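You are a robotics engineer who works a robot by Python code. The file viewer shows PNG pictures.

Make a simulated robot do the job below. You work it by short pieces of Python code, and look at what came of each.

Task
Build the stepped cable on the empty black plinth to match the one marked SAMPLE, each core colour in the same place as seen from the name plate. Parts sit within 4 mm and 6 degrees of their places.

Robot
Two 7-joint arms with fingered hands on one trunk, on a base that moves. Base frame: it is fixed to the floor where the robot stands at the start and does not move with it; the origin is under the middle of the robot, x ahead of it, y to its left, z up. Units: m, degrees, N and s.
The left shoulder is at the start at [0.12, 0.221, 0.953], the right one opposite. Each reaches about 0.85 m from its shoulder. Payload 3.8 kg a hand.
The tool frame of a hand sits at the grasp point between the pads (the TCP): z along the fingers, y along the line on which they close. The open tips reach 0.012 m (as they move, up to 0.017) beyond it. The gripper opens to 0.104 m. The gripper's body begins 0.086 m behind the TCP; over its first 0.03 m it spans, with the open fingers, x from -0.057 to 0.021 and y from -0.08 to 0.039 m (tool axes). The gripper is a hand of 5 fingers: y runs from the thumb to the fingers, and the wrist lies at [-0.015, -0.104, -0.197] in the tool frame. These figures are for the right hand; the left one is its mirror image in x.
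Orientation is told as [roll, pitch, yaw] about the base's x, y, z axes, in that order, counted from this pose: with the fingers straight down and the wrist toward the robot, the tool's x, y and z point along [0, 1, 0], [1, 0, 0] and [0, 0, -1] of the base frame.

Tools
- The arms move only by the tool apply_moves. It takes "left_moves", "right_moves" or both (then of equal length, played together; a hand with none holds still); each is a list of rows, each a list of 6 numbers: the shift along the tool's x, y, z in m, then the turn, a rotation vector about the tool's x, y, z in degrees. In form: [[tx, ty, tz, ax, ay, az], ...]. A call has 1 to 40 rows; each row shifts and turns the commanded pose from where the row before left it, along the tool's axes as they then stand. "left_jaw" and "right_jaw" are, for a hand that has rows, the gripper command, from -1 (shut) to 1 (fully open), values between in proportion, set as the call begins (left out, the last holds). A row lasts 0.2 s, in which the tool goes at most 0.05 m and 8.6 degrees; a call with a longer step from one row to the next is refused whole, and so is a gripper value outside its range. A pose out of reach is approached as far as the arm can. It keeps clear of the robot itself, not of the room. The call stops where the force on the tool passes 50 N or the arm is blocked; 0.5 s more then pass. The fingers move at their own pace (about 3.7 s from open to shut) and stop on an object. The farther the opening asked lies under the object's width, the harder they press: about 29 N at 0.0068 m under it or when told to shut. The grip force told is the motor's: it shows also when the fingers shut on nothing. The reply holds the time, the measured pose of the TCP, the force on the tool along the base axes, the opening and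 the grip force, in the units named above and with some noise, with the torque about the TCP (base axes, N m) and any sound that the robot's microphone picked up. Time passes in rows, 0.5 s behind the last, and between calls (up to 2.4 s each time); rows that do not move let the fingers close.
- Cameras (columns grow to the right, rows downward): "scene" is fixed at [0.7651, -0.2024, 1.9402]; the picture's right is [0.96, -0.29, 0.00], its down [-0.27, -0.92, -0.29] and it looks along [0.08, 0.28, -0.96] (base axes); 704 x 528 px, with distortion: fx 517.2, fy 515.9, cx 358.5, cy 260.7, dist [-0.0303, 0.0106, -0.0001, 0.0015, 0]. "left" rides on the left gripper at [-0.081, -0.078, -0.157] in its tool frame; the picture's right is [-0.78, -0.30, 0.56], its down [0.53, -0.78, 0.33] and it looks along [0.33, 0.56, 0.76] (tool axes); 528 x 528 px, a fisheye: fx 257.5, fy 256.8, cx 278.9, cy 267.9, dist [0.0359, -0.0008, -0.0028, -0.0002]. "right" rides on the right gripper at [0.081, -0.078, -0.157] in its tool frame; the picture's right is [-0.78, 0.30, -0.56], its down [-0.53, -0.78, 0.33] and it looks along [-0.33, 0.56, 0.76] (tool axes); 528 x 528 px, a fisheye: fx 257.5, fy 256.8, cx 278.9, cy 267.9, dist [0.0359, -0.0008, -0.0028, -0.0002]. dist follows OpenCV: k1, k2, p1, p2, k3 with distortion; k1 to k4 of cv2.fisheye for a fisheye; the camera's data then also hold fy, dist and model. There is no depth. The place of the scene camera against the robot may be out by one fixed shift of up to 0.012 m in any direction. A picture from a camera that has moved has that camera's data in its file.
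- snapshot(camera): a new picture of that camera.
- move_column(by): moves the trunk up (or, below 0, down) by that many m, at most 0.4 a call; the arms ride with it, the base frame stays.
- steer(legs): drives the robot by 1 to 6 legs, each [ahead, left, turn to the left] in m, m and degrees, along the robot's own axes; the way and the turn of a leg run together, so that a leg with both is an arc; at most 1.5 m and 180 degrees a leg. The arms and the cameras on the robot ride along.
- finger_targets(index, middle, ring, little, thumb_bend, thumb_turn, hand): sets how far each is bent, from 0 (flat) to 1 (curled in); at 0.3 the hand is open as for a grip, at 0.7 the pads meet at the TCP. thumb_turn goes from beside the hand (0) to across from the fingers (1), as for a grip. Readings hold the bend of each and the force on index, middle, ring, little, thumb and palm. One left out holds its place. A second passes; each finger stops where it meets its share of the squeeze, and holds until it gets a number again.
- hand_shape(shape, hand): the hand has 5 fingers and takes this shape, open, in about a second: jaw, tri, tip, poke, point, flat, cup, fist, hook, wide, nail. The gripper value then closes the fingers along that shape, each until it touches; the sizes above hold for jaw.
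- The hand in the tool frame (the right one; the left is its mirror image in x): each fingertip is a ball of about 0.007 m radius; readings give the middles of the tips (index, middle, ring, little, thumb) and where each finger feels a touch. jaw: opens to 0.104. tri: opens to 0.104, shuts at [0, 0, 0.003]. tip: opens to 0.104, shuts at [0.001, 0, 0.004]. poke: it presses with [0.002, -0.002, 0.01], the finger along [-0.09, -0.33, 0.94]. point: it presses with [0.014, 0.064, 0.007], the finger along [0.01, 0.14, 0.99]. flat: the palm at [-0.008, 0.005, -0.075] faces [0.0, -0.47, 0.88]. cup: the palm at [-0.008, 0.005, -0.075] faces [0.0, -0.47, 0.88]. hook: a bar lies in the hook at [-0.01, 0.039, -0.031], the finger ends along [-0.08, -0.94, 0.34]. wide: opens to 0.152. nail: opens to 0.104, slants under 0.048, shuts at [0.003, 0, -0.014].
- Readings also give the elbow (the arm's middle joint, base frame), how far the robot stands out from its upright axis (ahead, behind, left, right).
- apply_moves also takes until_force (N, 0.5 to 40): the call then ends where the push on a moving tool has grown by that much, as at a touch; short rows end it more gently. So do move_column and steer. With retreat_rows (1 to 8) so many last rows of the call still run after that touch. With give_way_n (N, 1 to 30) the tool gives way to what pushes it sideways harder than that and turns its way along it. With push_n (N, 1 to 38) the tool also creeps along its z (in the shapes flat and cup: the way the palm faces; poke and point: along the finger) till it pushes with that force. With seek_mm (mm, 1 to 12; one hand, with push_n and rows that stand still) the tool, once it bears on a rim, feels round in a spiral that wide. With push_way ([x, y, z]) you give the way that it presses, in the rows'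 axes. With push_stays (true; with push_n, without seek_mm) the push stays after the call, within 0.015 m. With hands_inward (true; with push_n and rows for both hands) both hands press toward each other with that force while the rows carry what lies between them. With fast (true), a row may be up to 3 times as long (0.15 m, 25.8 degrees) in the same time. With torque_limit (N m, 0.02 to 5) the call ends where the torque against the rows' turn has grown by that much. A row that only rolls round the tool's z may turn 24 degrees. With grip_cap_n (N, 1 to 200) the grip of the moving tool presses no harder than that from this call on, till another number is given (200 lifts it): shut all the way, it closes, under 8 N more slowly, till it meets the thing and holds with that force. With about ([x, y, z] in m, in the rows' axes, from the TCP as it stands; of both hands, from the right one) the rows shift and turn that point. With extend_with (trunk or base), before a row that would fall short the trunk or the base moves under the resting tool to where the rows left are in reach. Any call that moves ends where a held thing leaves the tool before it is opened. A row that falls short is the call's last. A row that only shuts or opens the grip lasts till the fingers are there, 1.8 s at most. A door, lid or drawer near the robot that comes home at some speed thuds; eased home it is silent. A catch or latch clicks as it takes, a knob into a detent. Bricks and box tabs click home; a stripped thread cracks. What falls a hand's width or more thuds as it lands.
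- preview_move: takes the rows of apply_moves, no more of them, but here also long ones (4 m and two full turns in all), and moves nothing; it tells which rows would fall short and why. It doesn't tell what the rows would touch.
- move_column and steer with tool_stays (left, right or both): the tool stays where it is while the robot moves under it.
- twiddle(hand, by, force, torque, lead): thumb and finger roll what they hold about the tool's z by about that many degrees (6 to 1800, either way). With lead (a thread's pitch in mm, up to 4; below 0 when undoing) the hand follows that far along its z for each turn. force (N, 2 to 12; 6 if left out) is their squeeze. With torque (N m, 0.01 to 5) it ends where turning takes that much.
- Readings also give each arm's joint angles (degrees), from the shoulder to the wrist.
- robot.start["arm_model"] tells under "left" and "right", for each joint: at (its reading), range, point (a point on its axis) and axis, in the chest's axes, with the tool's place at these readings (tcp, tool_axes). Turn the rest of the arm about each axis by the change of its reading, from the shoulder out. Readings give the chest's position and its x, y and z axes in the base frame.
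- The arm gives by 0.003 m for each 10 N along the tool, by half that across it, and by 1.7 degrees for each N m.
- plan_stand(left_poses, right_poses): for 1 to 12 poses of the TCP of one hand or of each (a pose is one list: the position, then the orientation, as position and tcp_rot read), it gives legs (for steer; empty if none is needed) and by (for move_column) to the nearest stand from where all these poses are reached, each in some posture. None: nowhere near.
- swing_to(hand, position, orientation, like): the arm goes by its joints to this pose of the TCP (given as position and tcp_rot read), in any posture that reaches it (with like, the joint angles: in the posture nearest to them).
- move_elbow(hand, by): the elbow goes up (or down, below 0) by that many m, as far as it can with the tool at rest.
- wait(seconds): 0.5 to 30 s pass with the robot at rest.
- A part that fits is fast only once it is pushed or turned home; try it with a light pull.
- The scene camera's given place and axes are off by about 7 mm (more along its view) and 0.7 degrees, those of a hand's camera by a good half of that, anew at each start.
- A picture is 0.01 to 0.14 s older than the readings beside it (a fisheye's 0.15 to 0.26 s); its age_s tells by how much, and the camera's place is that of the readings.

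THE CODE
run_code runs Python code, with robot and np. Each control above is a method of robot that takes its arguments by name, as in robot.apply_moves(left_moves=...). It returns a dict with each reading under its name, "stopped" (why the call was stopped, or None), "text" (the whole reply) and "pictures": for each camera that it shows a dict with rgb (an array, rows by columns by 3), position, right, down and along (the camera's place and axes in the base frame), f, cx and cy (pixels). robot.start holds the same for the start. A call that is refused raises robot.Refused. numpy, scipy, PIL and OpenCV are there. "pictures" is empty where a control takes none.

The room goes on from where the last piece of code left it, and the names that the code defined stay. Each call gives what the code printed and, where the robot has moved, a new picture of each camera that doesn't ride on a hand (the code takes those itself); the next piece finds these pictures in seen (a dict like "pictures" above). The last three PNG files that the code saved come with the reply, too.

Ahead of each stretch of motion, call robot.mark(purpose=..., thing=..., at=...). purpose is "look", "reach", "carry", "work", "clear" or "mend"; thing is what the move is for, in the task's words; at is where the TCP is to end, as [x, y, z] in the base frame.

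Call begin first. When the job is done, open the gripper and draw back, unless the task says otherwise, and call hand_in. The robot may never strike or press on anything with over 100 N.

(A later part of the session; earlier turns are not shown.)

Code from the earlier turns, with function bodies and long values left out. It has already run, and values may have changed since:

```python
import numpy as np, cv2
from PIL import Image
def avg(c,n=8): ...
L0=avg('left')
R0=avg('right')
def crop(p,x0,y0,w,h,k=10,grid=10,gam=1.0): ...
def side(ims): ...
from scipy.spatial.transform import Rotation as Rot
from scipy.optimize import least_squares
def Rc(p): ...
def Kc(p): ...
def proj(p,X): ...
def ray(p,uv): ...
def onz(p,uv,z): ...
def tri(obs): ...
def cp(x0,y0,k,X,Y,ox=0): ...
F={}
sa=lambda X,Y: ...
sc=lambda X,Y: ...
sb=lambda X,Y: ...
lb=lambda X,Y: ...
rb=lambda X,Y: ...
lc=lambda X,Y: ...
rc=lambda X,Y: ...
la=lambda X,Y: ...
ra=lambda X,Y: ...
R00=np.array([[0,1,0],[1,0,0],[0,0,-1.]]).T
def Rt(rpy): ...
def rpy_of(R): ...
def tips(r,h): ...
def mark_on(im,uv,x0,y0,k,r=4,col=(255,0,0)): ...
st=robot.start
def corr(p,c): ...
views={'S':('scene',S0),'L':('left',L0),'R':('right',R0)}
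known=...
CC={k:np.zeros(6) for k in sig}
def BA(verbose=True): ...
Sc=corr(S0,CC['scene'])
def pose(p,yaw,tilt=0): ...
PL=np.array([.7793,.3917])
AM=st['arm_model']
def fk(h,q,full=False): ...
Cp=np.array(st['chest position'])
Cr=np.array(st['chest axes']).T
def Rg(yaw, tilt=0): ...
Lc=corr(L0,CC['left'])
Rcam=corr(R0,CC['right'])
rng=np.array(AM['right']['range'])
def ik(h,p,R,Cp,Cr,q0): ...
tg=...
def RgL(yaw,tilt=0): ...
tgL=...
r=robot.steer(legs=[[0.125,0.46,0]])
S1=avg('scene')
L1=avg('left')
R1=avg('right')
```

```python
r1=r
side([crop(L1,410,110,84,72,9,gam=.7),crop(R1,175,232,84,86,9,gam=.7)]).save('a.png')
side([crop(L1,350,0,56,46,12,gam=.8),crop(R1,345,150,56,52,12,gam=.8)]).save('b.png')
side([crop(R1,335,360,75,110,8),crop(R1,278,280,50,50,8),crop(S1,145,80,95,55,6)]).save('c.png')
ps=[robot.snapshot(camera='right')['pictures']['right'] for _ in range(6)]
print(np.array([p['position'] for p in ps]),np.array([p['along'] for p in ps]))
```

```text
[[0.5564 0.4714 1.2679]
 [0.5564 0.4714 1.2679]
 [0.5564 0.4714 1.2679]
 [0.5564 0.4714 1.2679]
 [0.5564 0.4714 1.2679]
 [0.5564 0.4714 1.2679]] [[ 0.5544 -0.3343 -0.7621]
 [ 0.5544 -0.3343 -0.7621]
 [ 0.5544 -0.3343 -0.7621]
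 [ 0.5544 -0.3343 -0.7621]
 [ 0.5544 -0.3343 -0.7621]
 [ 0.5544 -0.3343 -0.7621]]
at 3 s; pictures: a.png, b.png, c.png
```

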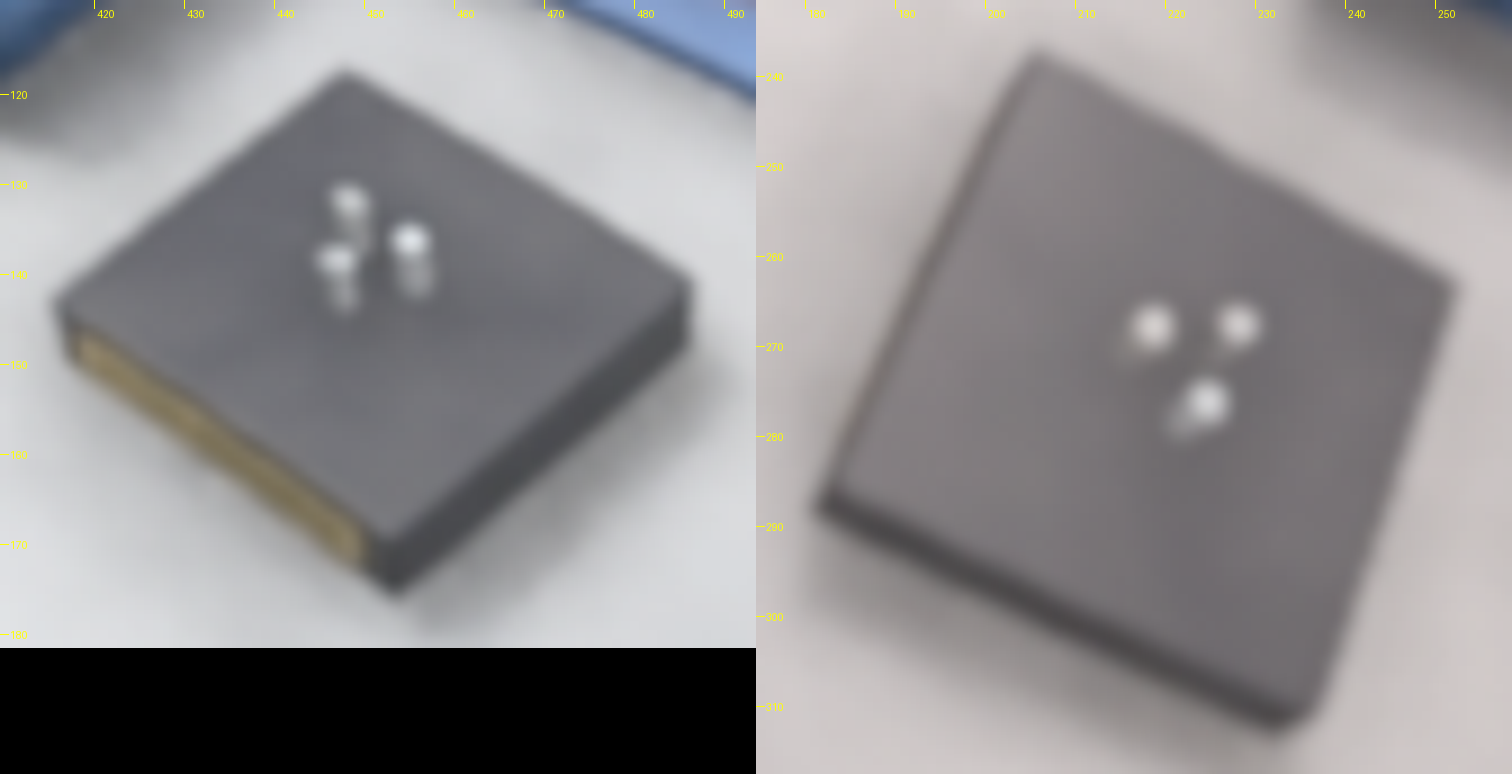

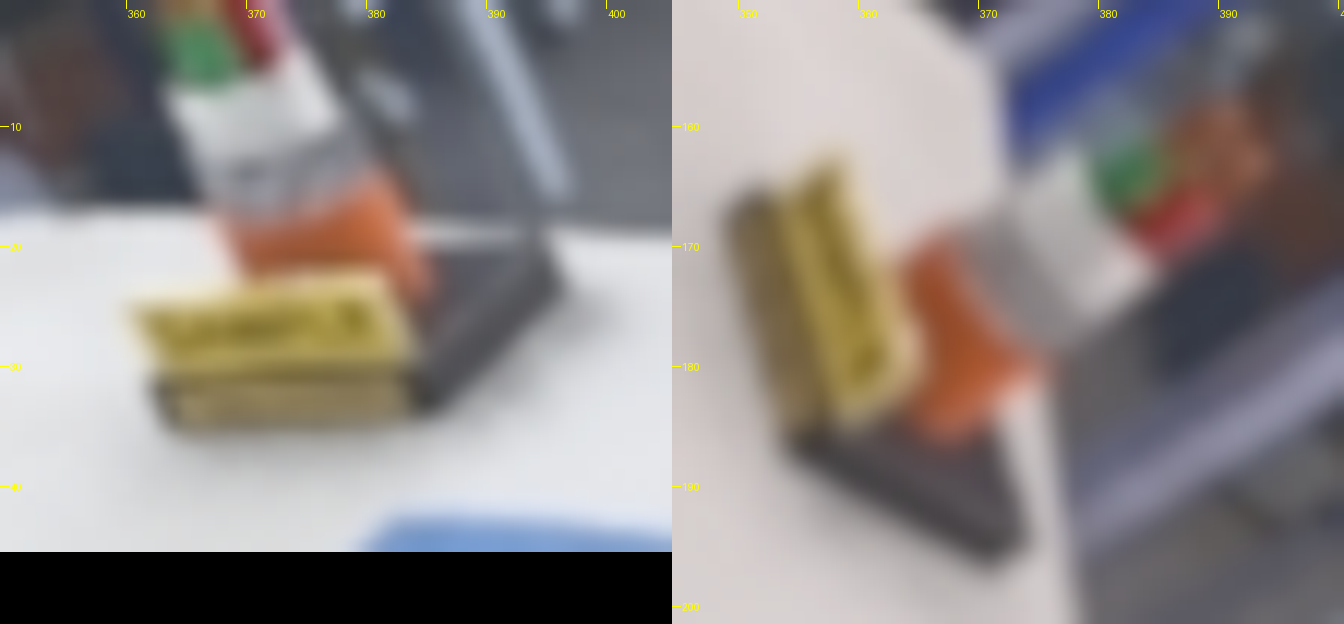

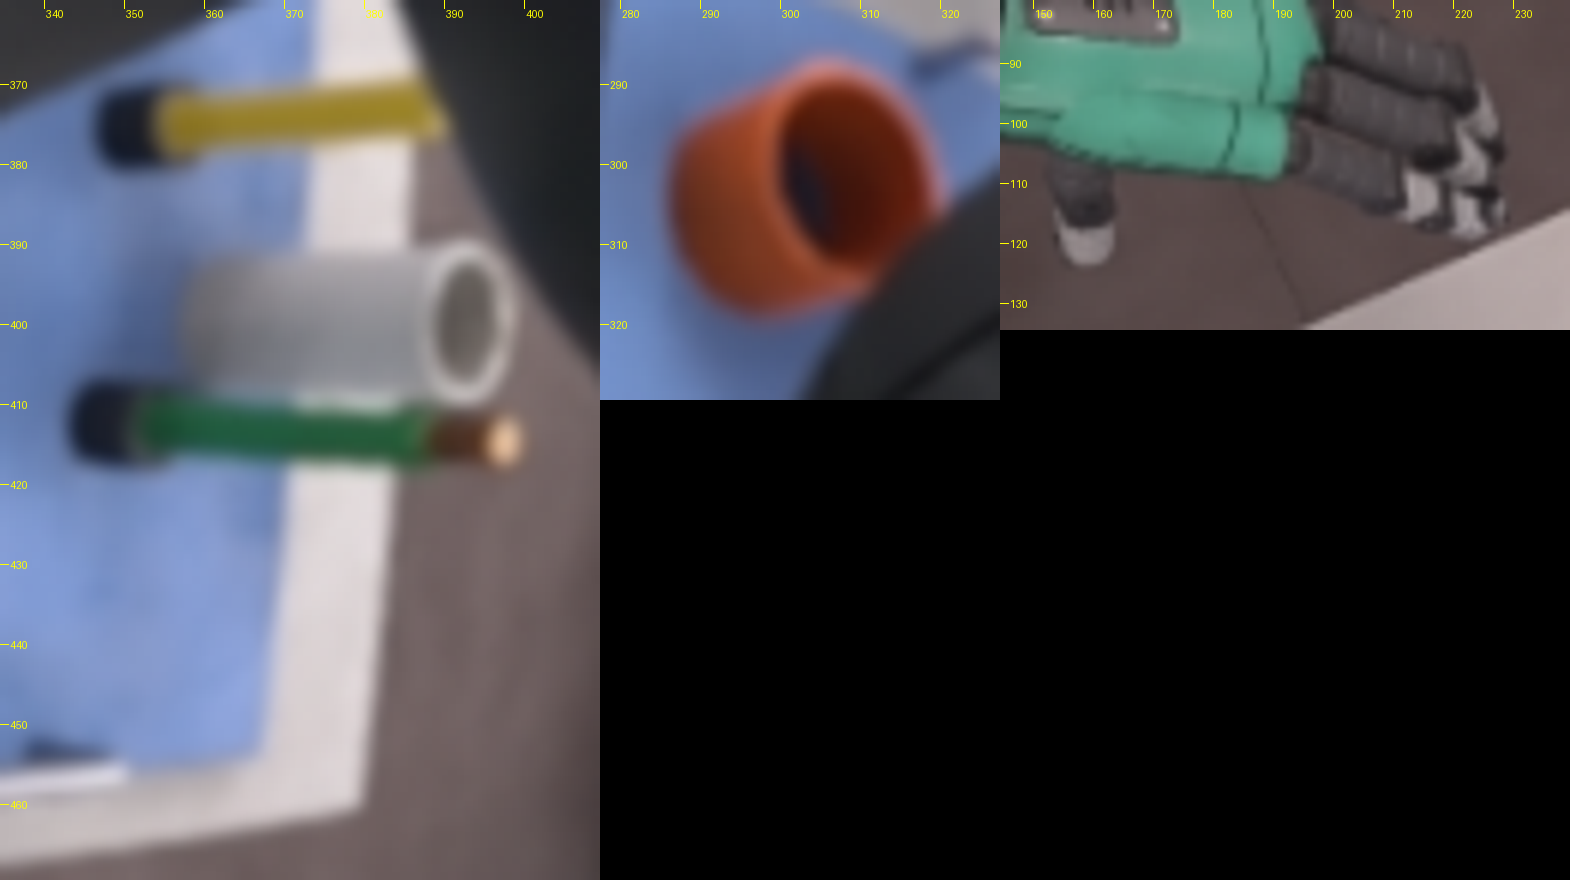

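```python
views['L1']=('left',L1);views['R1']=('right',R1)
l=lambda X,Y:cp(410,110,9,X,Y); q=lambda X,Y:cp(175,232,9,X,Y,756)
for k,a,b in [('pinA',(337,260),(1153,327)),('pinB',(349,200),(1239,325)),('pinC',(410,240),(1207,402)),
  ('pl_NE',(50,298),(1039,44)),('pl_SE',(345,66),(1461,283)),('pl_SW',(697,280),(1316,713)),('pl_NW',(390,541),(838,484))]:
    F[k]['L1']=l(*a);F[k]['R1']=q(*b)
F['pl_SWb']['R1']=q(1283,739);F['pl_SWb']['L1']=l(691,347)
F['pl_NWb']=dict(L1=l(396,603),R1=q(810,512))
F['smpW']['L1']=cp(350,0,12,432,417);F['smpW']['R1']=cp(345,150,12,783,457,672)
F['smpS']['L1']=cp(350,0,12,568,290);F['smpS']['R1']=cp(345,150,12,990,570,672)
q=lambda X,Y:cp(335,360,8,X,Y)
F['grn']['R1']=q(504,441);F['wht']['R1']=q(465,322);F['tblSW']['R1']=q(364,806)
known.append(('S',tips(r1,'right')[4],(158.8,118.8),1.))
P=BA()
def relcam(r,p,h='right'):
    R=Rt(r[h+'_tcp_rot']);return R.T@(p['position']-r[h+'_position']),R.T@Rc(p)
print(relcam(st,R0),relcam(r1,R1))
```

```text
scene [-2.9946  0.4232 -6.4576] [-0.5554  0.8965  0.537 ] sd [3.3614 2.8516 1.6533]
left [ 0.3199  0.1665 -2.5177] [-0.2097  0.2094 -0.1403] sd [0.6672 0.5944 0.9388]
right [-0.3109  1.4322  1.7665] [ 0.1962 -0.0674  0.479 ] sd [0.5456 0.5049 0.8356]
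pinA [0.7783 0.4036 0.8591] [0.8 0.7 0.9] {'S': [-0.2, 0.2], 'L': [-0.1, 0.2], 'R': [-0.0, -0.0], 'L1': [-0.3, -0.2], 'R1': [0.2, 0.1]}
pinB [0.7893 0.3882 0.8592] [0.8 0.7 0.9] {'S': [0.2, -0.0], 'L': [-0.1, 0.0], 'R': [-0.0, 0.0], 'L1': [0.1, 0.2], 'R1': [0.1, 0.1]}
pinC [0.7706 0.387  0.8592] [0.7 0.7 0.9] {'S': [-0.1, -0.1], 'L': [0.0, 0.1], 'R': [0.2, 0.1], 'L1': [0.0, 0.1], 'R1': [0.1, -0.1]}
pl_NE [0.829  0.4521 0.843 ] [0.8 0.8 0.9] {'S': [0.1, 0.1], 'R': [-0.1, 0.0], 'L': [-0.3, -0.3], 'L1': [-0.3, 0.1], 'R1': [-0.1, 0.5]}
pl_NW [0.7205 0.4417 0.843 ] [0.7 0.7 0.9] {'S': [0.3, -0.0], 'R': [-0.2, -0.2], 'L1': [0.0, -0.1], 'R1': [-0.1, 0.2]}
pl_SE [0.8386 0.3444 0.8431] [0.8 0.8 0.9] {'S': [-0.1, 0.4], 'L': [-0.1, -0.0], 'R': [0.3, 0.0], 'L1': [-0.3, 0.3], 'R1': [-0.1, 0.0]}
pl_SW [0.7308 0.334  0.8429] [0.7 0.7 0.8] {'S': [-0.1, -0.2], 'L': [-0.1, -0.1], 'R': [-0.2, -0.1], 'L1': [-0.3, 0.1], 'R1': [0.4, 0.3]}
pl_SWb [0.7307 0.3335 0.8216] [0.7 0.8 1. ] {'S': [0.2, -0.2], 'L': [0.7, 0.2], 'R': [0.0, 0.1], 'R1': [-0.4, -0.2], 'L1': [0.2, -0.2]}
red [0.8136 0.0194 0.9688] [1.  0.7 1. ] {'S': [0.0, -0.1], 'L': [0.2, -0.3], 'R': [-0.1, -0.1]}
yel [0.725  0.003  0.9688] [0.9 0.7 1. ] {'S': [0.2, 0.1], 'L': [0.3, -0.3], 'R': [-0.5, -0.2]}
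grn [ 0.6358 -0.0133  0.9689] [0.7 0.6 0.9] {'S': [0.1, -0.1], 'L': [0.2, -0.2], 'R': [0.0, -0.1], 'R1': [-0.5, 0.0]}
wht [ 0.6792 -0.0618  0.921 ] [0.8 0.7 1.1] {'S': [-0.0, 0.3], 'L': [0.1, -0.0], 'R': [-0.2, -0.2], 'R1': [-0.0, -0.0]}
gry [0.8822 0.0128 0.8975] [1.2 0.8 1.6] {'S': [-0.0, -0.0], 'R': [0.0, 0.0]}
traySE [ 0.9401 -0.0597  0.8284] [1.2 0.9 1.5] {'S': [0.0, -0.2], 'L': [0.4, 0.0], 'R': [0.0, -0.1]}
smpW [1.3938 0.1025 0.8216] [1.7 1.2 1.1] {'S': [0.1, -0.1], 'L': [0.1, 0.5], 'R': [0.1, 0.2], 'L1': [0.0, 0.2], 'R1': [0.2, 0.0]}
smpS [1.4387 0.0036 0.8215] [1.8 1.3 1.1] {'S': [-0.1, -0.2], 'L': [0.3, -0.0], 'R': [0.1, -0.1], 'L1': [-0.2, -0.3], 'R1': [0.2, 0.2]}
tblSW [ 0.5322 -0.2087  0.8215] [0.9 1.  1.1] {'S': [-0.8, 0.0], 'R': [0.3, -0.4], 'R1': [-0.0, -0.1]}
pl_NWb [0.7198 0.4423 0.8231] [1.4 0.9 2.5] {'L1': [-0.3, -0.1], 'R1': [-0.0, 0.3]}
(array([ 0.0811, -0.0772, -0.1552]), array([[-0.7751, -0.5355, -0.3353],
       [ 0.2969, -0.7772,  0.5549],
       [-0.5577,  0.3305,  0.7614]])) (array([ 0.0807, -0.0767, -0.157 ]), array([[-0.7757, -0.5353, -0.3343],
       [ 0.2964, -0.7767,  0.5558],
       [-0.5571,  0.332 ,  0.7612]]))
at 3 s; pictures: none, as the robot has not moved
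```

```python
from scipy.spatial.transform import Slerp
from scipy.interpolate import PchipInterpolator
MT=[relcam(st,R0),relcam(r1,R1)]
def mount():
    n=len(MT);t=(np.sum([m[0] for m in MT],0)+4*np.array([.081,-.078,-.157]))/(n+4)
    return t,Rot.from_matrix([m[1] for m in MT]).mean().as_matrix()
def tool_of(p):
    t,M=mount();R=Rc(p)@M.T;return p['position']-R@t,R
def now():
    return tool_of(robot.snapshot(camera='right')['pictures']['right'])
def rows_from(poses):
    out=[]
    for (p0,Ra),(p1,Rb) in zip(poses[:-1],poses[1:]):
        out.append([float(v) for v in np.r_[Ra.T@(p1-p0),np.degrees(Rot.from_matrix(Ra.T@Rb).as_rotvec())]])
    return out
def path(start,wps,step=.04,ang=7.,blend=.04,nmin=2):
    # polyline through the waypoints with rounded corners, eased start and end
    pts=[start]+[(np.array(p,float),R) for p,R in wps]
    X=np.array([p for p,_ in pts]);Rs=Rot.from_matrix([R for _,R in pts])
    seg=np.array([max(np.linalg.norm(X[i+1]-X[i])/step,np.degrees((Rs[i].inv()*Rs[i+1]).magnitude())/ang,1e-6) for i in range(len(X)-1)])
    s=np.r_[0,np.cumsum(seg)];V=np.c_[X,(Rs*Rs[0].inv()).as_rotvec()]
    lin=lambda u:np.array([np.interp(u,s,V[:,j]) for j in range(6)])
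    def at(u):
        for i in range(1,len(X)-1):
            b=min(blend/step,seg[i-1]/2,seg[i]/2)
            if abs(u-s[i])<b:
                t=(u-s[i]+b)/(2*b);return (1-t)**2*lin(s[i]-b)+2*t*(1-t)*V[i]+t*t*lin(s[i]+b)
        return lin(u)
    n=nmin
    while True:
        w=np.minimum(1,np.minimum(np.arange(n)+.7,np.arange(n)[::-1]+.7)/2.5)
        if w.sum()>=s[-1]:break
        n+=1
    us=np.r_[0,np.cumsum(w)]/w.sum()*s[-1]
    return [(v[:3],(Rot.from_rotvec(v[3:])*Rs[0]).as_matrix()) for v in map(at,us)]
def show(r,keys=('position','tcp_rot','contact_force','gripper_width','grip_force','finger forces','joint angles')):
    print('t',r.get('clock'),'stopped:',r['stopped'],'|',' '.join(f"{k}={r.get('right_'+k)}" for k in keys))
def go(wps,jaw=None,step=.04,ang=7.,blend=.04,nmin=2,hold=0,start=None,**kw):
    global last
    rows=rows_from(path(start or now(),wps,step,ang,blend,nmin))+[[0.]*6]*hold
    if jaw is not None:kw['right_jaw']=float(jaw)
    last=robot.apply_moves(right_moves=rows,**kw);show(last)
    p=robot.snapshot(camera='right')['pictures']['right'];MT.append(relcam(last,p))
    a,b=tool_of(p);print('   tool',a,np.round(rpy_of(b),2),'err mm',np.round((a-wps[-1][0])*1000,1),'rows',len(rows))
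    return last
def pre(wps,start=None,**k): print(robot.preview_move(right_moves=rows_from([start or now()]+[(np.array(p,float),R) for p,R in wps]))['text'])
jw=lambda w:w/.104*2-1
Y=P['yel'];
pre([([*Y[:2],1.02],Rg(-20)),([*Y[:2],.955],Rg(-20)),([*Y[:2],1.02],Rg(-20)),([*PL,1.03],Rg(0)),([*PL,.97],Rg(0)),([*PL,1.03],Rg(0)),([*P['red'][:2],1.02],Rg(-45)),([*P['red'][:2],.955],Rg(-45)),([*PL,1.03],Rg(-56)),([*PL,.97],Rg(-56))])
robot.mark(purpose='reach',thing='yellow core',at=[float(Y[0]),float(Y[1]),0.96])
r=robot.hand_shape(shape='tip',hand='right');print(r['right_fingertips'],r['right_bend'],r['right_gripper_width'])
```

```text
every row is in reach
right fingertips at the last pose, as now bent (base frame): [[0.816, 0.346, 0.968], [0.802, 0.335, 0.967], [0.788, 0.326, 0.971], [0.774, 0.319, 0.99], [0.745, 0.439, 0.969]]
[[0.0015, 0.0583, 0.0031], [-0.0087, -0.0044, -0.0461], [-0.0254, -0.0075, -0.0503], [-0.037, -0.0089, -0.0559], [-0.0003, -0.0588, 0.0023]] [0.31, 0.92, 0.92, 0.92, 0.3, 0.97] 0.1032
at 4 s; pictures: scene
```

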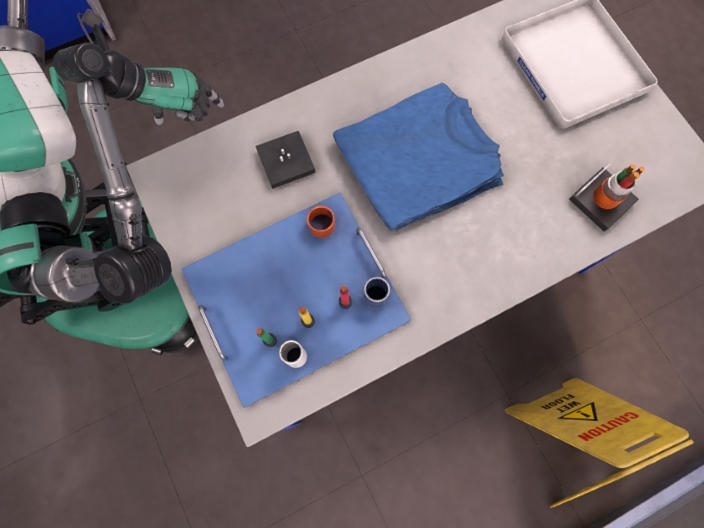

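```python
r=go([([*Y[:2],1.04],Rg(-20)),([*Y[:2],.995],Rg(-20))],jaw=jw(.036),step=.045)
print(r['right_fingertips'],r['chest position'])
R2=avg('right',4);r2=r
V=corr(R2,CC['right'])
Image.fromarray(R2['rgb']).resize((1056,1056),Image.LANCZOS).save('a.png')
im=crop(R2,220,250,130,130,8);mark_on(im,proj(V,tips(r,'right')),220,250,8,r=60);mark_on(im,proj(V,[Y,Y-[0,0,.02],Y-[0,0,.14]]),220,250,8);im.save('b.png')
```

```text
t 7.7 stopped: None | position=[0.7234, 0.0047, 0.9969] tcp_rot=[-0.1, 0.2, -20.0] contact_force=[0.4, 0.0, 1.0] gripper_width=0.0353 grip_force=0.2 finger forces=[0.0, 0.0, 0.0, 0.1, 0.1, 0.0] joint angles=[136.5, 70.9, -78.2, 85.8, -105.3, 93.4, -149.7]
   tool [0.7237 0.0051 0.9965] [  0.05   0.14 -19.98] err mm [-1.3  2.1  1.5] rows 13
[[0.0002, 0.0251, 0.0039], [-0.009, -0.0044, -0.046], [-0.0249, -0.0076, -0.0547], [-0.036, -0.0079, -0.0628], [-0.0005, -0.0257, 0.0029]] [0.2087, 0.4613, 0.9688]
at 8 s; pictures: scene, a.png, b.png
```

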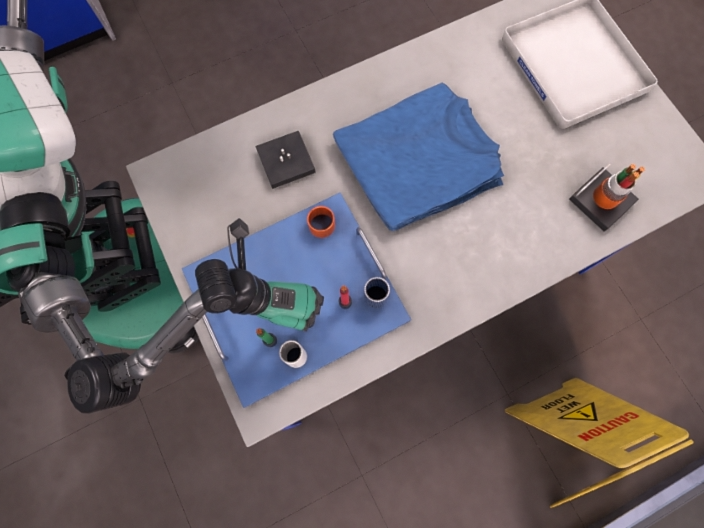

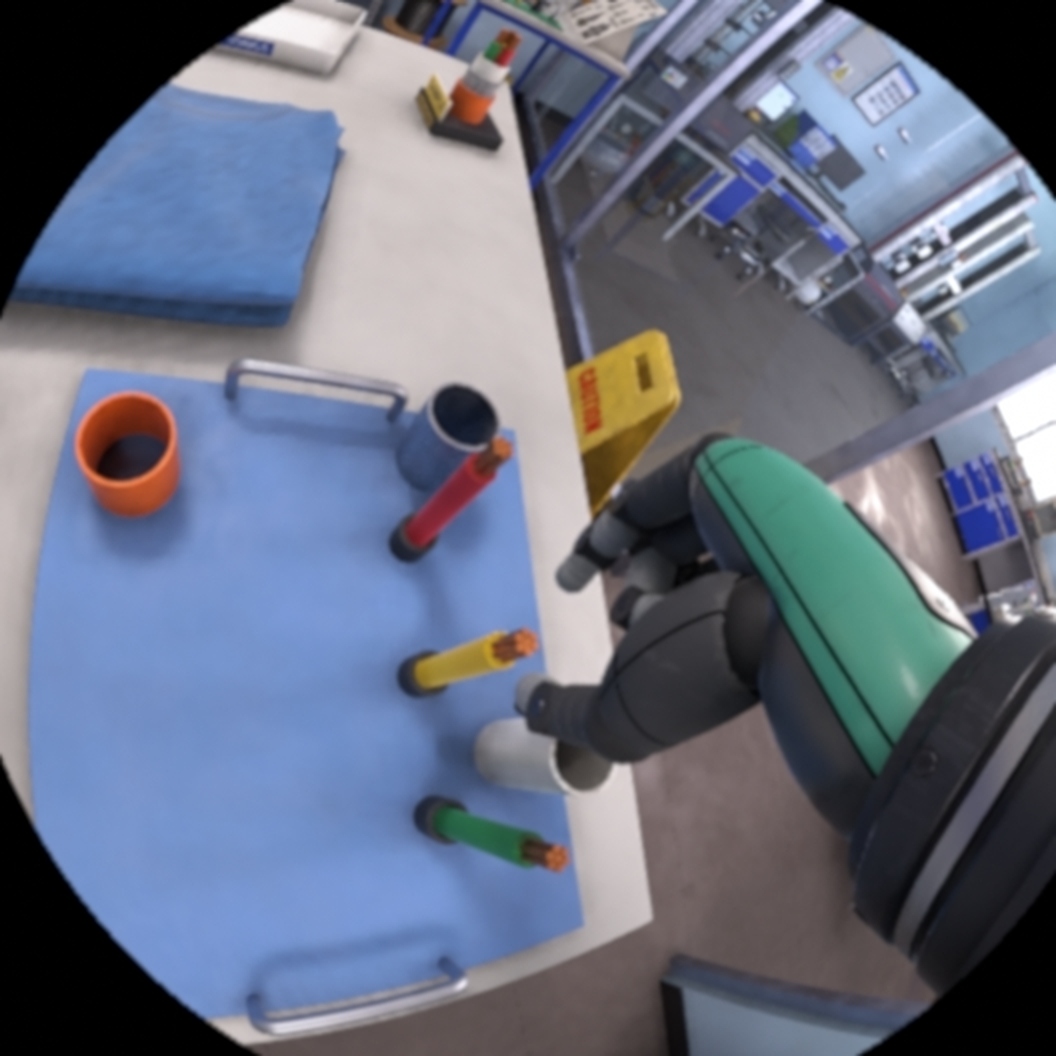

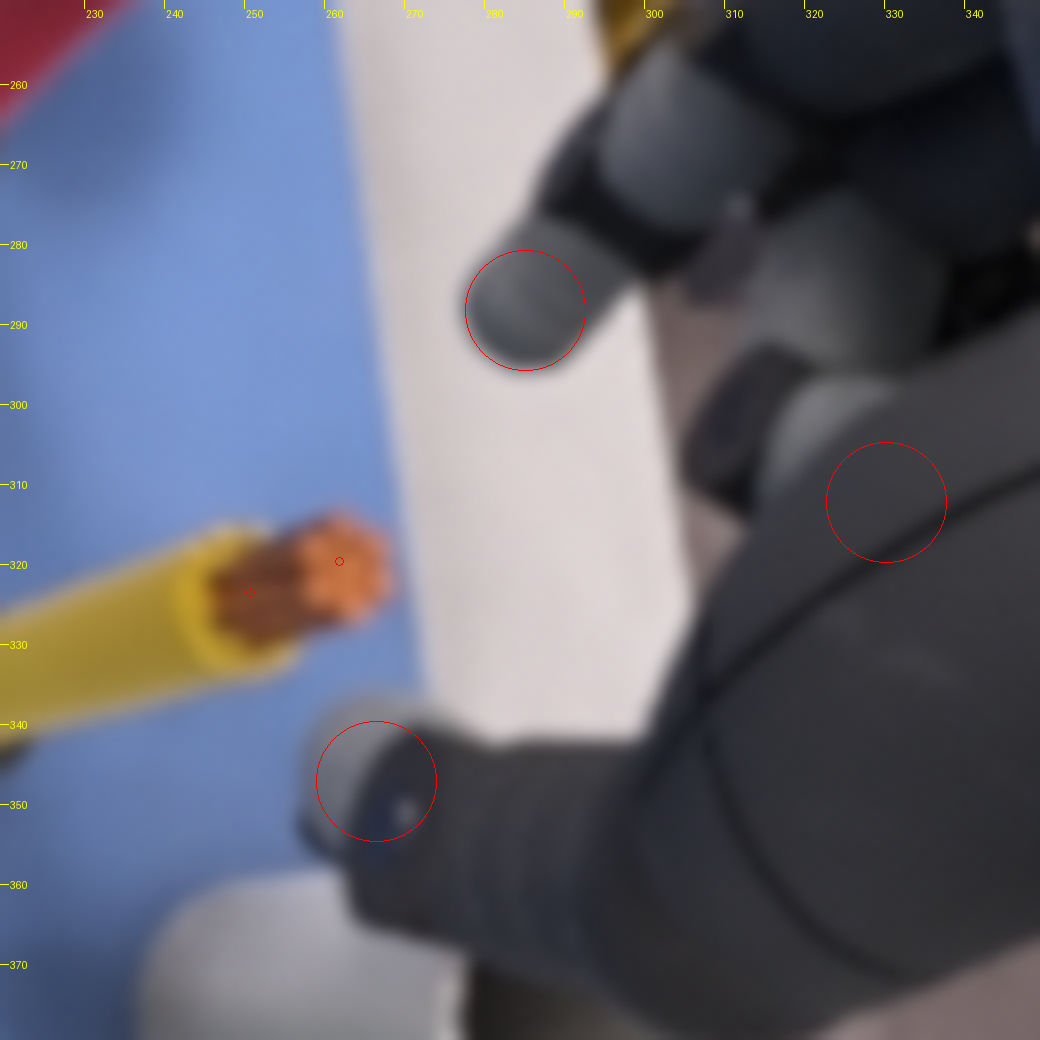

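```python
print(now()[0],rpy_of(now()[1]))
R2=avg('right',6);views['R2']=('right',R2)
side([crop(R2,185,185,80,100,10),crop(R2,30,190,70,75,10)]).save('a.png')
crop(R2,190,300,125,145,8).save('b.png')
crop(R2,200,8,70,72,12).save('c.png')
```

```text
[0.7237 0.0051 0.9965] [  0.046    0.1372 -19.9776]
at 8 s; pictures: a.png, b.png, c.png
```

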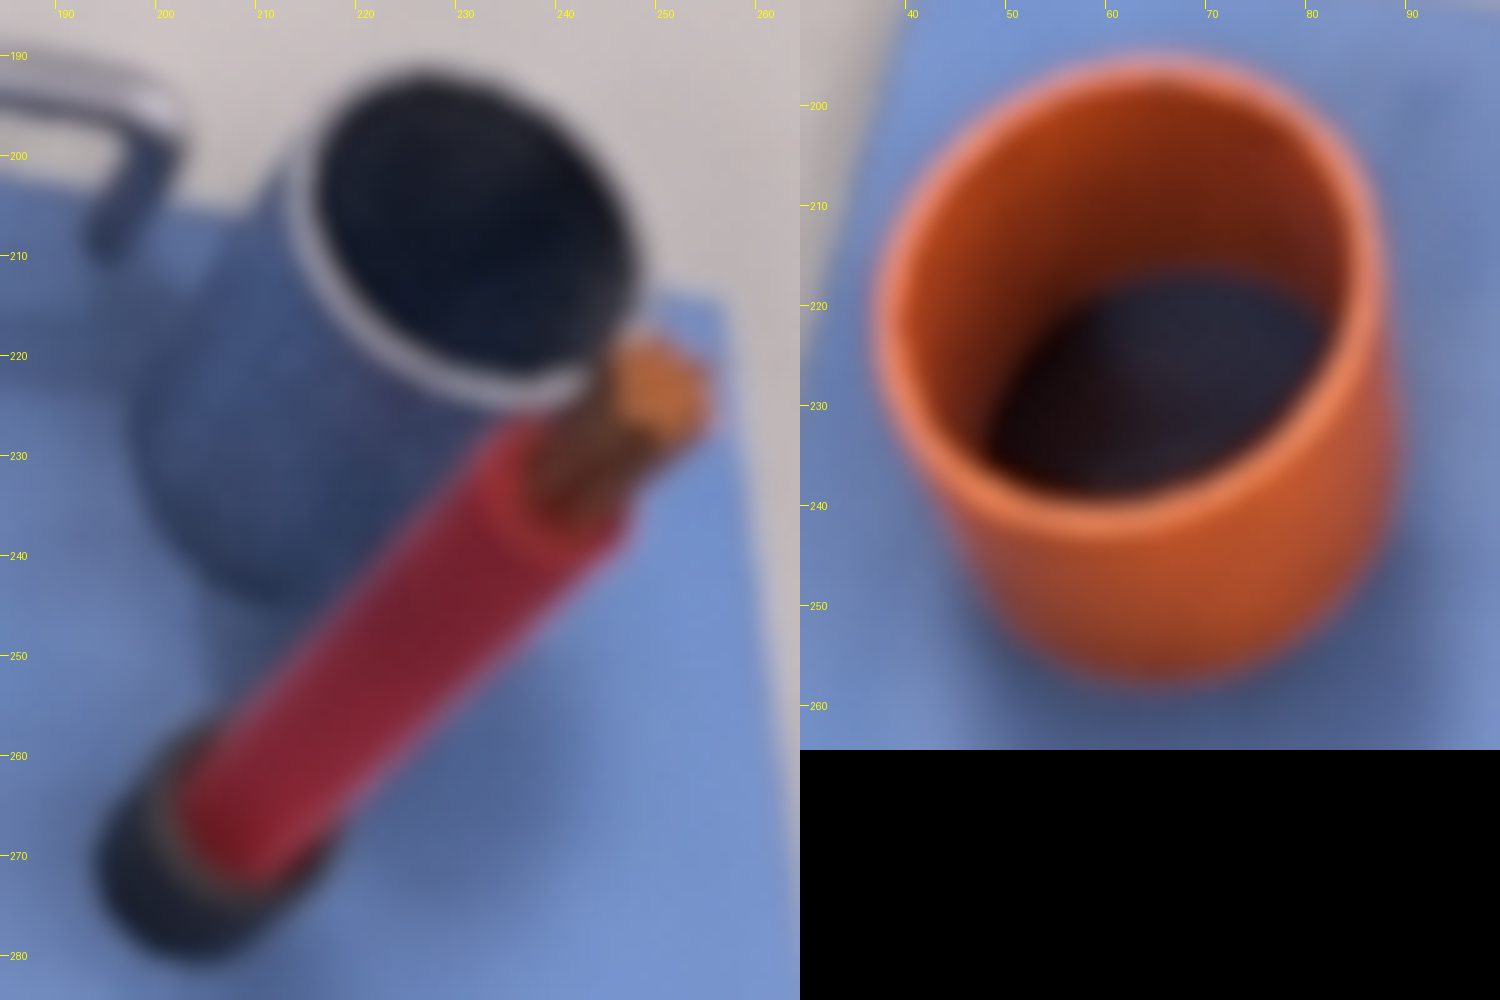

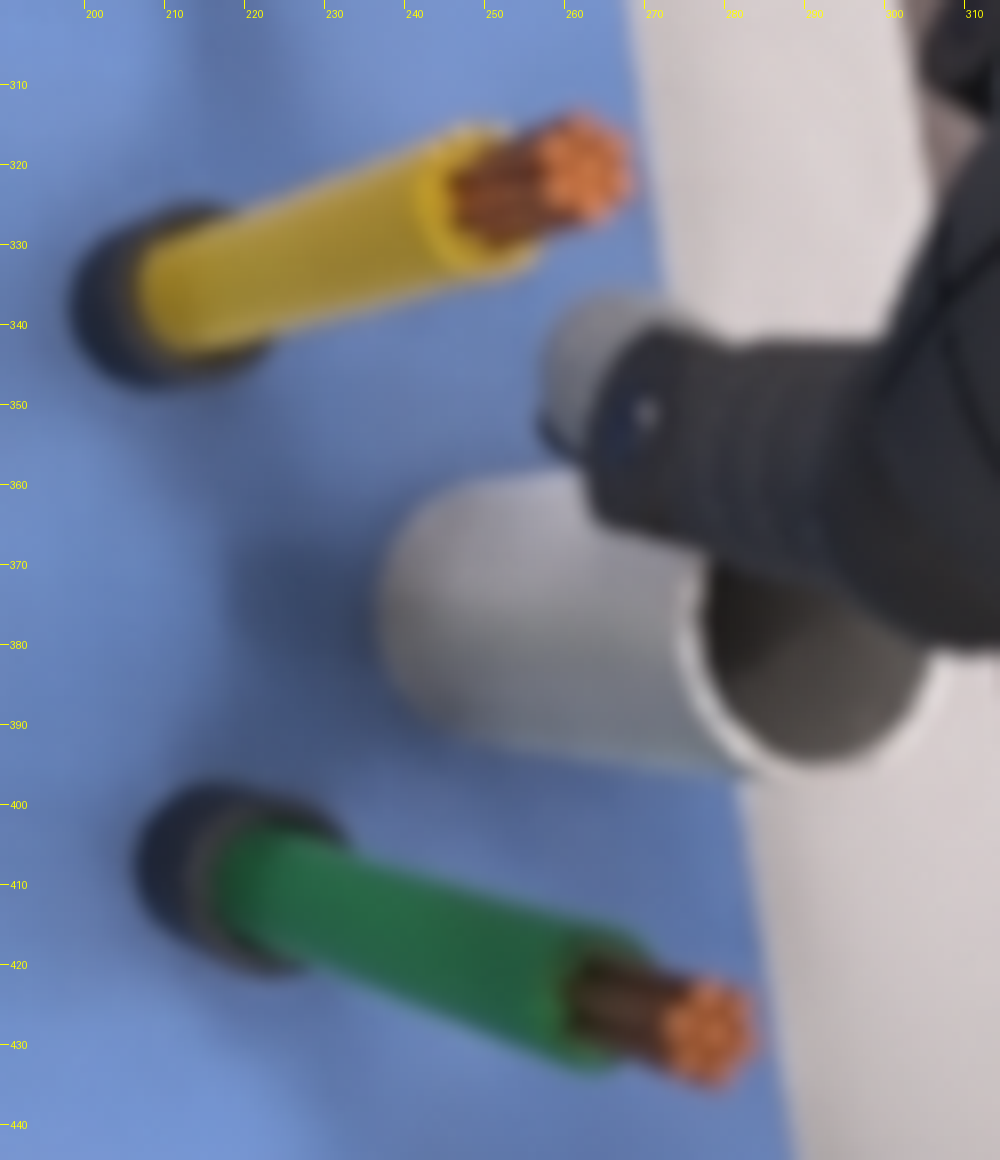

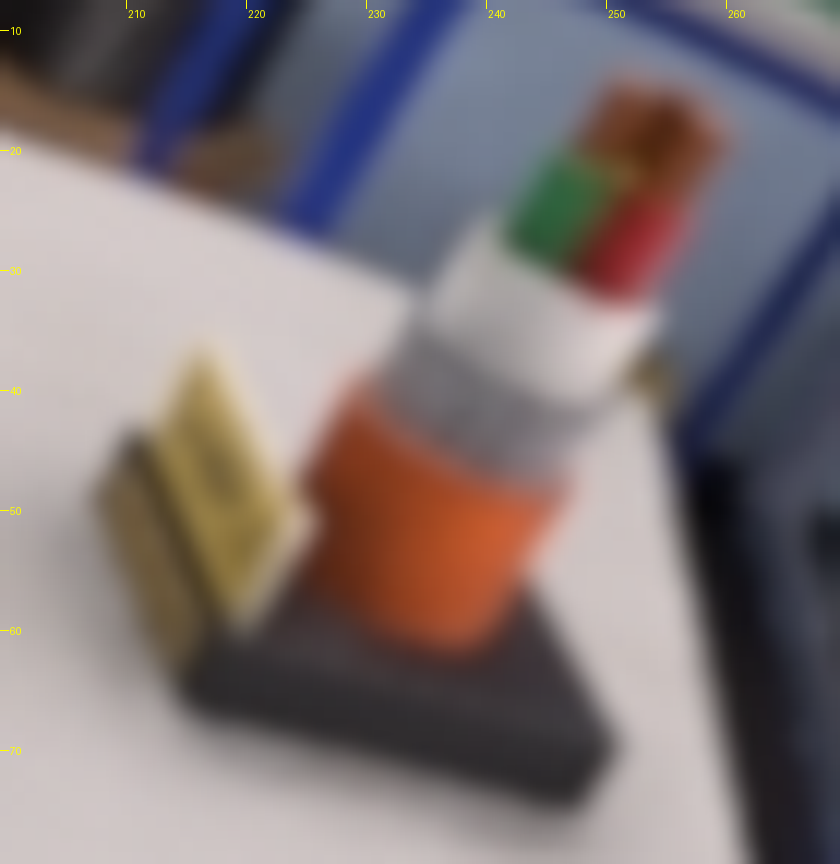

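```python
from scipy.ndimage import map_coordinates
F['yel']['R2']=cp(190,300,8,587,170);F['grn']['R2']=cp(190,300,8,711,1033);F['red']['R2']=cp(185,185,10,663,391)
F['gry']['R2']=cp(185,185,10,476,222);F['traySE']['R2']=cp(185,185,10,724,299)
F['smpW']['R2']=cp(200,8,12,182,708);F['smpS']['R2']=cp(200,8,12,578,814)
F['org']=dict(S=sc(486,141),R2=cp(30,190,10,1131,292,800))
known.append(('R2',now()[0]+now()[1]@np.array(r2['right_fingertips'][0]),(285.3,288.3),.8))
P=BA()
def basis(a):
    a=np.array(a,float)/np.linalg.norm(a);e1=np.cross([0,1,0],a);e1/=np.linalg.norm(e1);return a,e1,np.cross(a,e1)
def circ(V,c,a,r,t0=0,t1=360,n=36):
    # angles counted from the side that faces the camera
    a,e1,e2=basis(a);d=V['position']-c;ph=np.arctan2(d@e2,d@e1)
    t=ph+np.radians(np.linspace(t0,t1,n));return c+r*(np.outer(np.cos(t),e1)+np.outer(np.sin(t),e2))
def sil(V,c,a,r,h0,h1,sgn,n=14):
    a,e1,e2=basis(a);d=V['position']-c;D=np.hypot(d@e1,d@e2);t=np.arctan2(d@e2,d@e1)+sgn*np.arccos(min(1,r/D))
    return c+r*(np.cos(t)*e1+np.sin(t)*e2)+np.outer(np.linspace(h0,h1,n),a)
def edges(V,uv,rad=2.5,w=None):
    T=np.gradient(uv,axis=0);T/=np.linalg.norm(T,axis=1)[:,None];N=np.c_[-T[:,1],T[:,0]]
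    s=np.arange(-rad-.5,rad+.51,.1);G=uv[:,None,:]+s[None,:,None]*N[:,None,:]
    I=np.stack([map_coordinates(V['rgb'][...,c].astype(float),[G[...,1],G[...,0]],order=3) for c in range(3)],-1)
    D=I[:,10:]-I[:,:-10];g=np.linalg.norm(D,axis=2) if w is None else np.abs(D@np.array(w,float))
    j=g.argmax(1);ok=(j>0)&(j<g.shape[1]-1)&(g.max(1)>5)
    return uv+s[5:-5][j][:,None]*N,N,ok
def fit(model,x0,prior=None,rads=(3,2,1.3),verbose=True):
    x=np.array(x0,float)
    for rad in rads:
        E=[edges(m[0],proj(m[0],m[1]),rad,m[2] if len(m)>2 else None) for m in model(x)]
        def res(x):
            r=[(((proj(m[0],m[1])-e)*N).sum(1))[ok] for m,(e,N,ok) in zip(model(x),E)]
            if prior is not None:r.append(np.atleast_1d(prior(x)))
            return np.concatenate(r)
        s=least_squares(res,x,loss='soft_l1',f_scale=.3,x_scale=.001);x=s.x
    if verbose:print('fit',x,'med res',round(float(np.median(np.abs(s.fun))),2),'n',len(s.fun))
    return x
def overlay(V,curves,k=8,pad=12,gam=1.):
    uv=np.vstack([proj(V,c) for c in curves]);x0,y0=(uv.min(0)-pad).astype(int);w,h=(uv.max(0)+pad).astype(int)-[x0,y0]
    return mark_on(crop(V,int(x0),int(y0),int(w),int(h),k,gam=gam),uv,x0,y0,k,r=1,col=(0,255,255))
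def W(k):c,p=views[k];return corr(p,CC[c])
UP=np.array([0,0,1.])
def ovs(model,x,k=8):
    M=model(x);Vs=[]
    for m in M:
        if not any(m[0] is v for v in Vs):Vs.append(m[0])
    return side([overlay(v,[m[1] for m in M if m[0] is v],k) for v in Vs])
Va,Vb,Vc,Vd,Vs_=W('R2'),W('L'),W('R'),W('L1'),W('S')
def m_org(x):
    o=[]
    for V in (Va,Vb,Vc,Vd,Vs_):
        t=np.r_[x[:3]];b=np.r_[x[:2],x[3]]
        o+=[(V,circ(V,t,UP,x[4],100,260,14),(1,0,-1)),(V,circ(V,b,UP,x[4],-75,75,14),(1,0,-1)),(V,sil(V,b,UP,x[4],.005,.04,1,4),(1,0,-1)),(V,sil(V,b,UP,x[4],.005,.04,-1,4),(1,0,-1))]
    o+=[(Va,circ(Va,t,UP,x[5],0,350,36),(1,1,1))]
    return o
xo=fit(m_org,[*P['org'],.828,.03,.027]);ovs(m_org,xo,5).save('a.png')
def m_core(x):
    o=[];t=x[:3];a=np.r_[x[3:5],1]
    for V in (Va,Vb,Vc):
        o+=[(V,sil(V,t,a,x[5],-.085,-.01,s),(1,1,-2)) for s in (1,-1)]
    o+=[(Va,circ(Va,t,a,x[5],95,130,4),(1,1,-2)),(Va,circ(Va,t,a,x[5],230,265,4),(1,1,-2))]
    return o
xy_=fit(m_core,[*(P['yel']-[0,0,.02]),0,0,.0085]);ovs(m_core,xy_,6).save('b.png')
```

```text
scene [-7.0745 -0.6436 -7.3801] [-0.6011  1.1149  0.5209] sd [2.7911 2.7309 1.4759]
left [ 0.5411  0.2984 -2.4557] [-0.1635  0.1853 -0.1762] sd [0.6538 0.5735 0.8897]
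right [-0.8387  1.3134  1.7546] [0.214  0.0181 0.4885] sd [0.4331 0.393  0.7508]
pinA [0.7787 0.4035 0.8591] [0.7 0.6 0.8] {'S': [-0.2, 0.2], 'L': [-0.1, 0.2], 'R': [-0.0, -0.1], 'L1': [-0.3, -0.1], 'R1': [0.2, 0.1]}
pinB [0.7897 0.3881 0.8592] [0.7 0.6 0.8] {'S': [0.2, -0.0], 'L': [-0.1, 0.0], 'R': [-0.1, -0.0], 'L1': [0.0, 0.2], 'R1': [0.1, 0.1]}
pinC [0.771  0.3869 0.8592] [0.7 0.6 0.8] {'S': [-0.1, -0.1], 'L': [0.1, 0.1], 'R': [0.1, 0.0], 'L1': [-0.0, 0.2], 'R1': [0.2, -0.1]}
pl_NE [0.8295 0.452  0.843 ] [0.8 0.7 0.8] {'S': [0.1, 0.1], 'R': [-0.1, -0.0], 'L': [-0.3, -0.3], 'L1': [-0.4, 0.1], 'R1': [-0.0, 0.5]}
pl_NW [0.721  0.4416 0.8429] [0.7 0.6 0.8] {'S': [0.2, -0.0], 'R': [-0.2, -0.3], 'L1': [0.0, -0.0], 'R1': [0.0, 0.2]}
pl_SE [0.839  0.3443 0.8431] [0.7 0.7 0.8] {'S': [-0.1, 0.4], 'L': [-0.1, -0.0], 'R': [0.3, 0.0], 'L1': [-0.3, 0.4], 'R1': [-0.1, 0.0]}
pl_SW [0.7312 0.3338 0.8429] [0.7 0.6 0.8] {'S': [-0.1, -0.1], 'L': [-0.1, -0.1], 'R': [-0.2, -0.2], 'L1': [-0.3, 0.1], 'R1': [0.5, 0.3]}
pl_SWb [0.731  0.3333 0.8221] [0.7 0.7 0.9] {'S': [0.1, -0.2], 'L': [0.7, 0.1], 'R': [-0.0, -0.0], 'R1': [-0.3, -0.2], 'L1': [0.2, -0.3]}
red [0.8133 0.0193 0.9697] [0.6 0.5 0.7] {'S': [-0.0, -0.1], 'L': [0.2, -0.4], 'R': [-0.0, -0.2], 'R2': [-0.1, 0.0]}
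yel [0.7243 0.003  0.9697] [0.5 0.5 0.7] {'S': [-0.0, 0.2], 'L': [0.5, -0.4], 'R': [-0.5, -0.1], 'R2': [-0.1, -0.2]}
grn [ 0.6354 -0.0131  0.9698] [0.5 0.5 0.7] {'S': [-0.1, -0.1], 'L': [0.2, -0.3], 'R': [-0.0, -0.0], 'R1': [-0.3, 0.3], 'R2': [-0.0, -0.2]}
wht [ 0.6791 -0.0617  0.9215] [0.6 0.6 0.9] {'S': [0.0, 0.3], 'L': [0.1, -0.0], 'R': [-0.2, -0.2], 'R1': [-0.0, 0.0]}
gry [0.8827 0.0131 0.8979] [0.9 0.6 1.2] {'S': [0.2, -0.2], 'R': [-0.0, -0.1], 'R2': [0.1, 0.2]}
traySE [ 0.941  -0.0596  0.8287] [1.  0.8 1.3] {'S': [0.2, -0.4], 'L': [0.3, 0.1], 'R': [-0.0, -0.3], 'R2': [0.1, 0.3]}
smpW [1.3953 0.1021 0.8222] [1.5 0.9 1. ] {'S': [0.1, -0.0], 'L': [0.1, 0.4], 'R': [0.2, 0.1], 'L1': [-0.1, 0.2], 'R1': [0.1, -0.1], 'R2': [-0.2, 0.3]}
smpS [1.4404 0.0033 0.822 ] [1.6 1.  1. ] {'S': [-0.1, -0.2], 'L': [0.3, -0.0], 'R': [0.1, -0.2], 'L1': [-0.3, -0.3], 'R1': [0.0, 0.0], 'R2': [0.1, 0.2]}
tblSW [ 0.5324 -0.2086  0.8219] [0.8 0.9 1. ] {'S': [-0.8, -0.0], 'R': [0.4, -0.3], 'R1': [0.0, -0.2]}
pl_NWb [0.72   0.4423 0.8235] [1.3 0.9 2.5] {'L1': [-0.3, -0.1], 'R1': [-0.0, 0.3]}
org [0.8167 0.2093 0.8696] [1.  1.  2.2] {'S': [0.0, 0.1], 'R2': [-0.0, -0.0]}
fit [0.8155 0.2083 0.8736 0.8314 0.03   0.0268] med res 0.2 n 216
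fit [ 0.7244  0.0029  0.9487 -0.0096  0.0008  0.0083] med res 0.21 n 91
at 8 s; pictures: a.png, b.png
```

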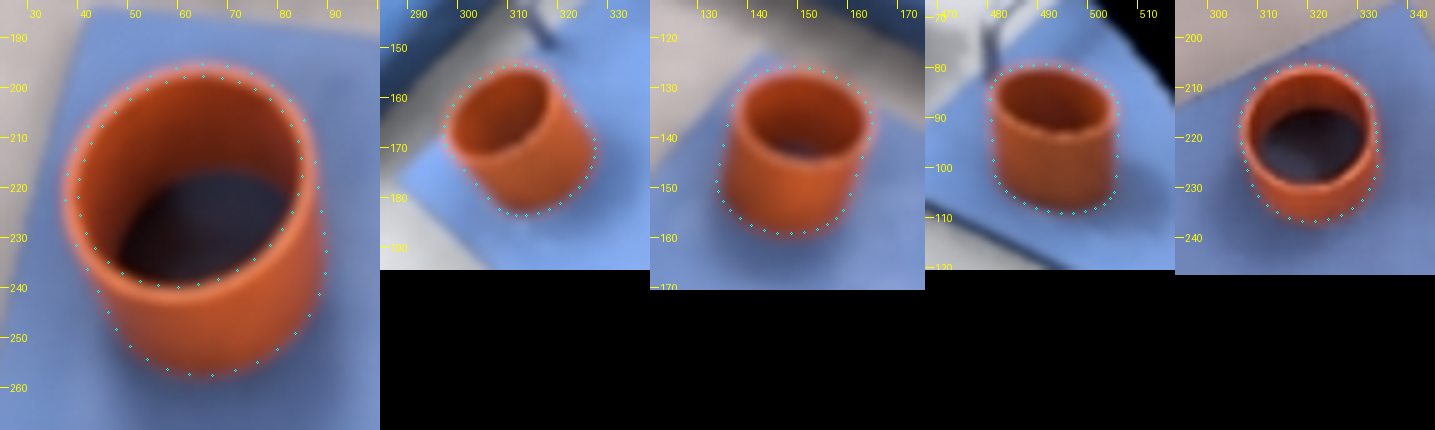

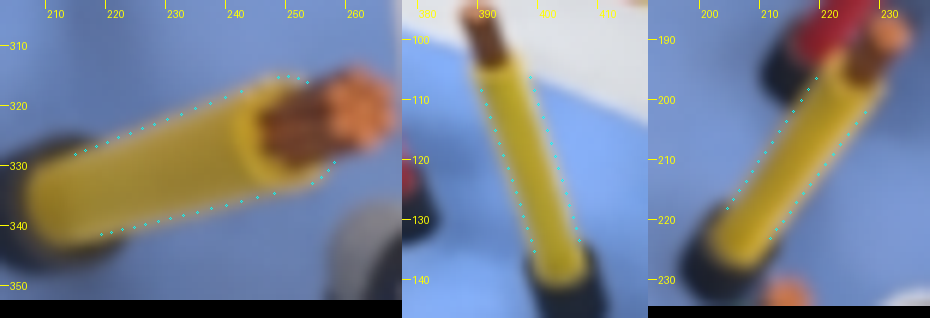

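```python
Y=P['yel']
r=go([([Y[0],Y[1],.9635],Rg(-20))],step=.02,hold=1)
R3=avg('right',3);V=corr(R3,CC['right'])
im=crop(R3,220,250,110,110,8);mark_on(im,proj(V,tips(r,'right')),220,250,8,r=60);mark_on(im,proj(V,[Y,Y-[0,0,.02]]),220,250,8);im.save('b.png')
```

```text
t 8.8 stopped: None | position=[0.7241, 0.0016, 0.9632] tcp_rot=[-0.1, 0.2, -20.0] contact_force=[-0.4, 0.0, 0.3] gripper_width=0.0353 grip_force=0.1 finger forces=[0.0, 0.0, 0.1, 0.1, 0.0, 0.1] joint angles=[132.7, 74.4, -79.0, 89.8, -105.5, 89.3, -148.1]
   tool [0.7253 0.001  0.9624] [ -0.04   0.19 -19.98] err mm [ 1.1 -2.  -1.1] rows 5
at 9 s; pictures: scene, b.png
```

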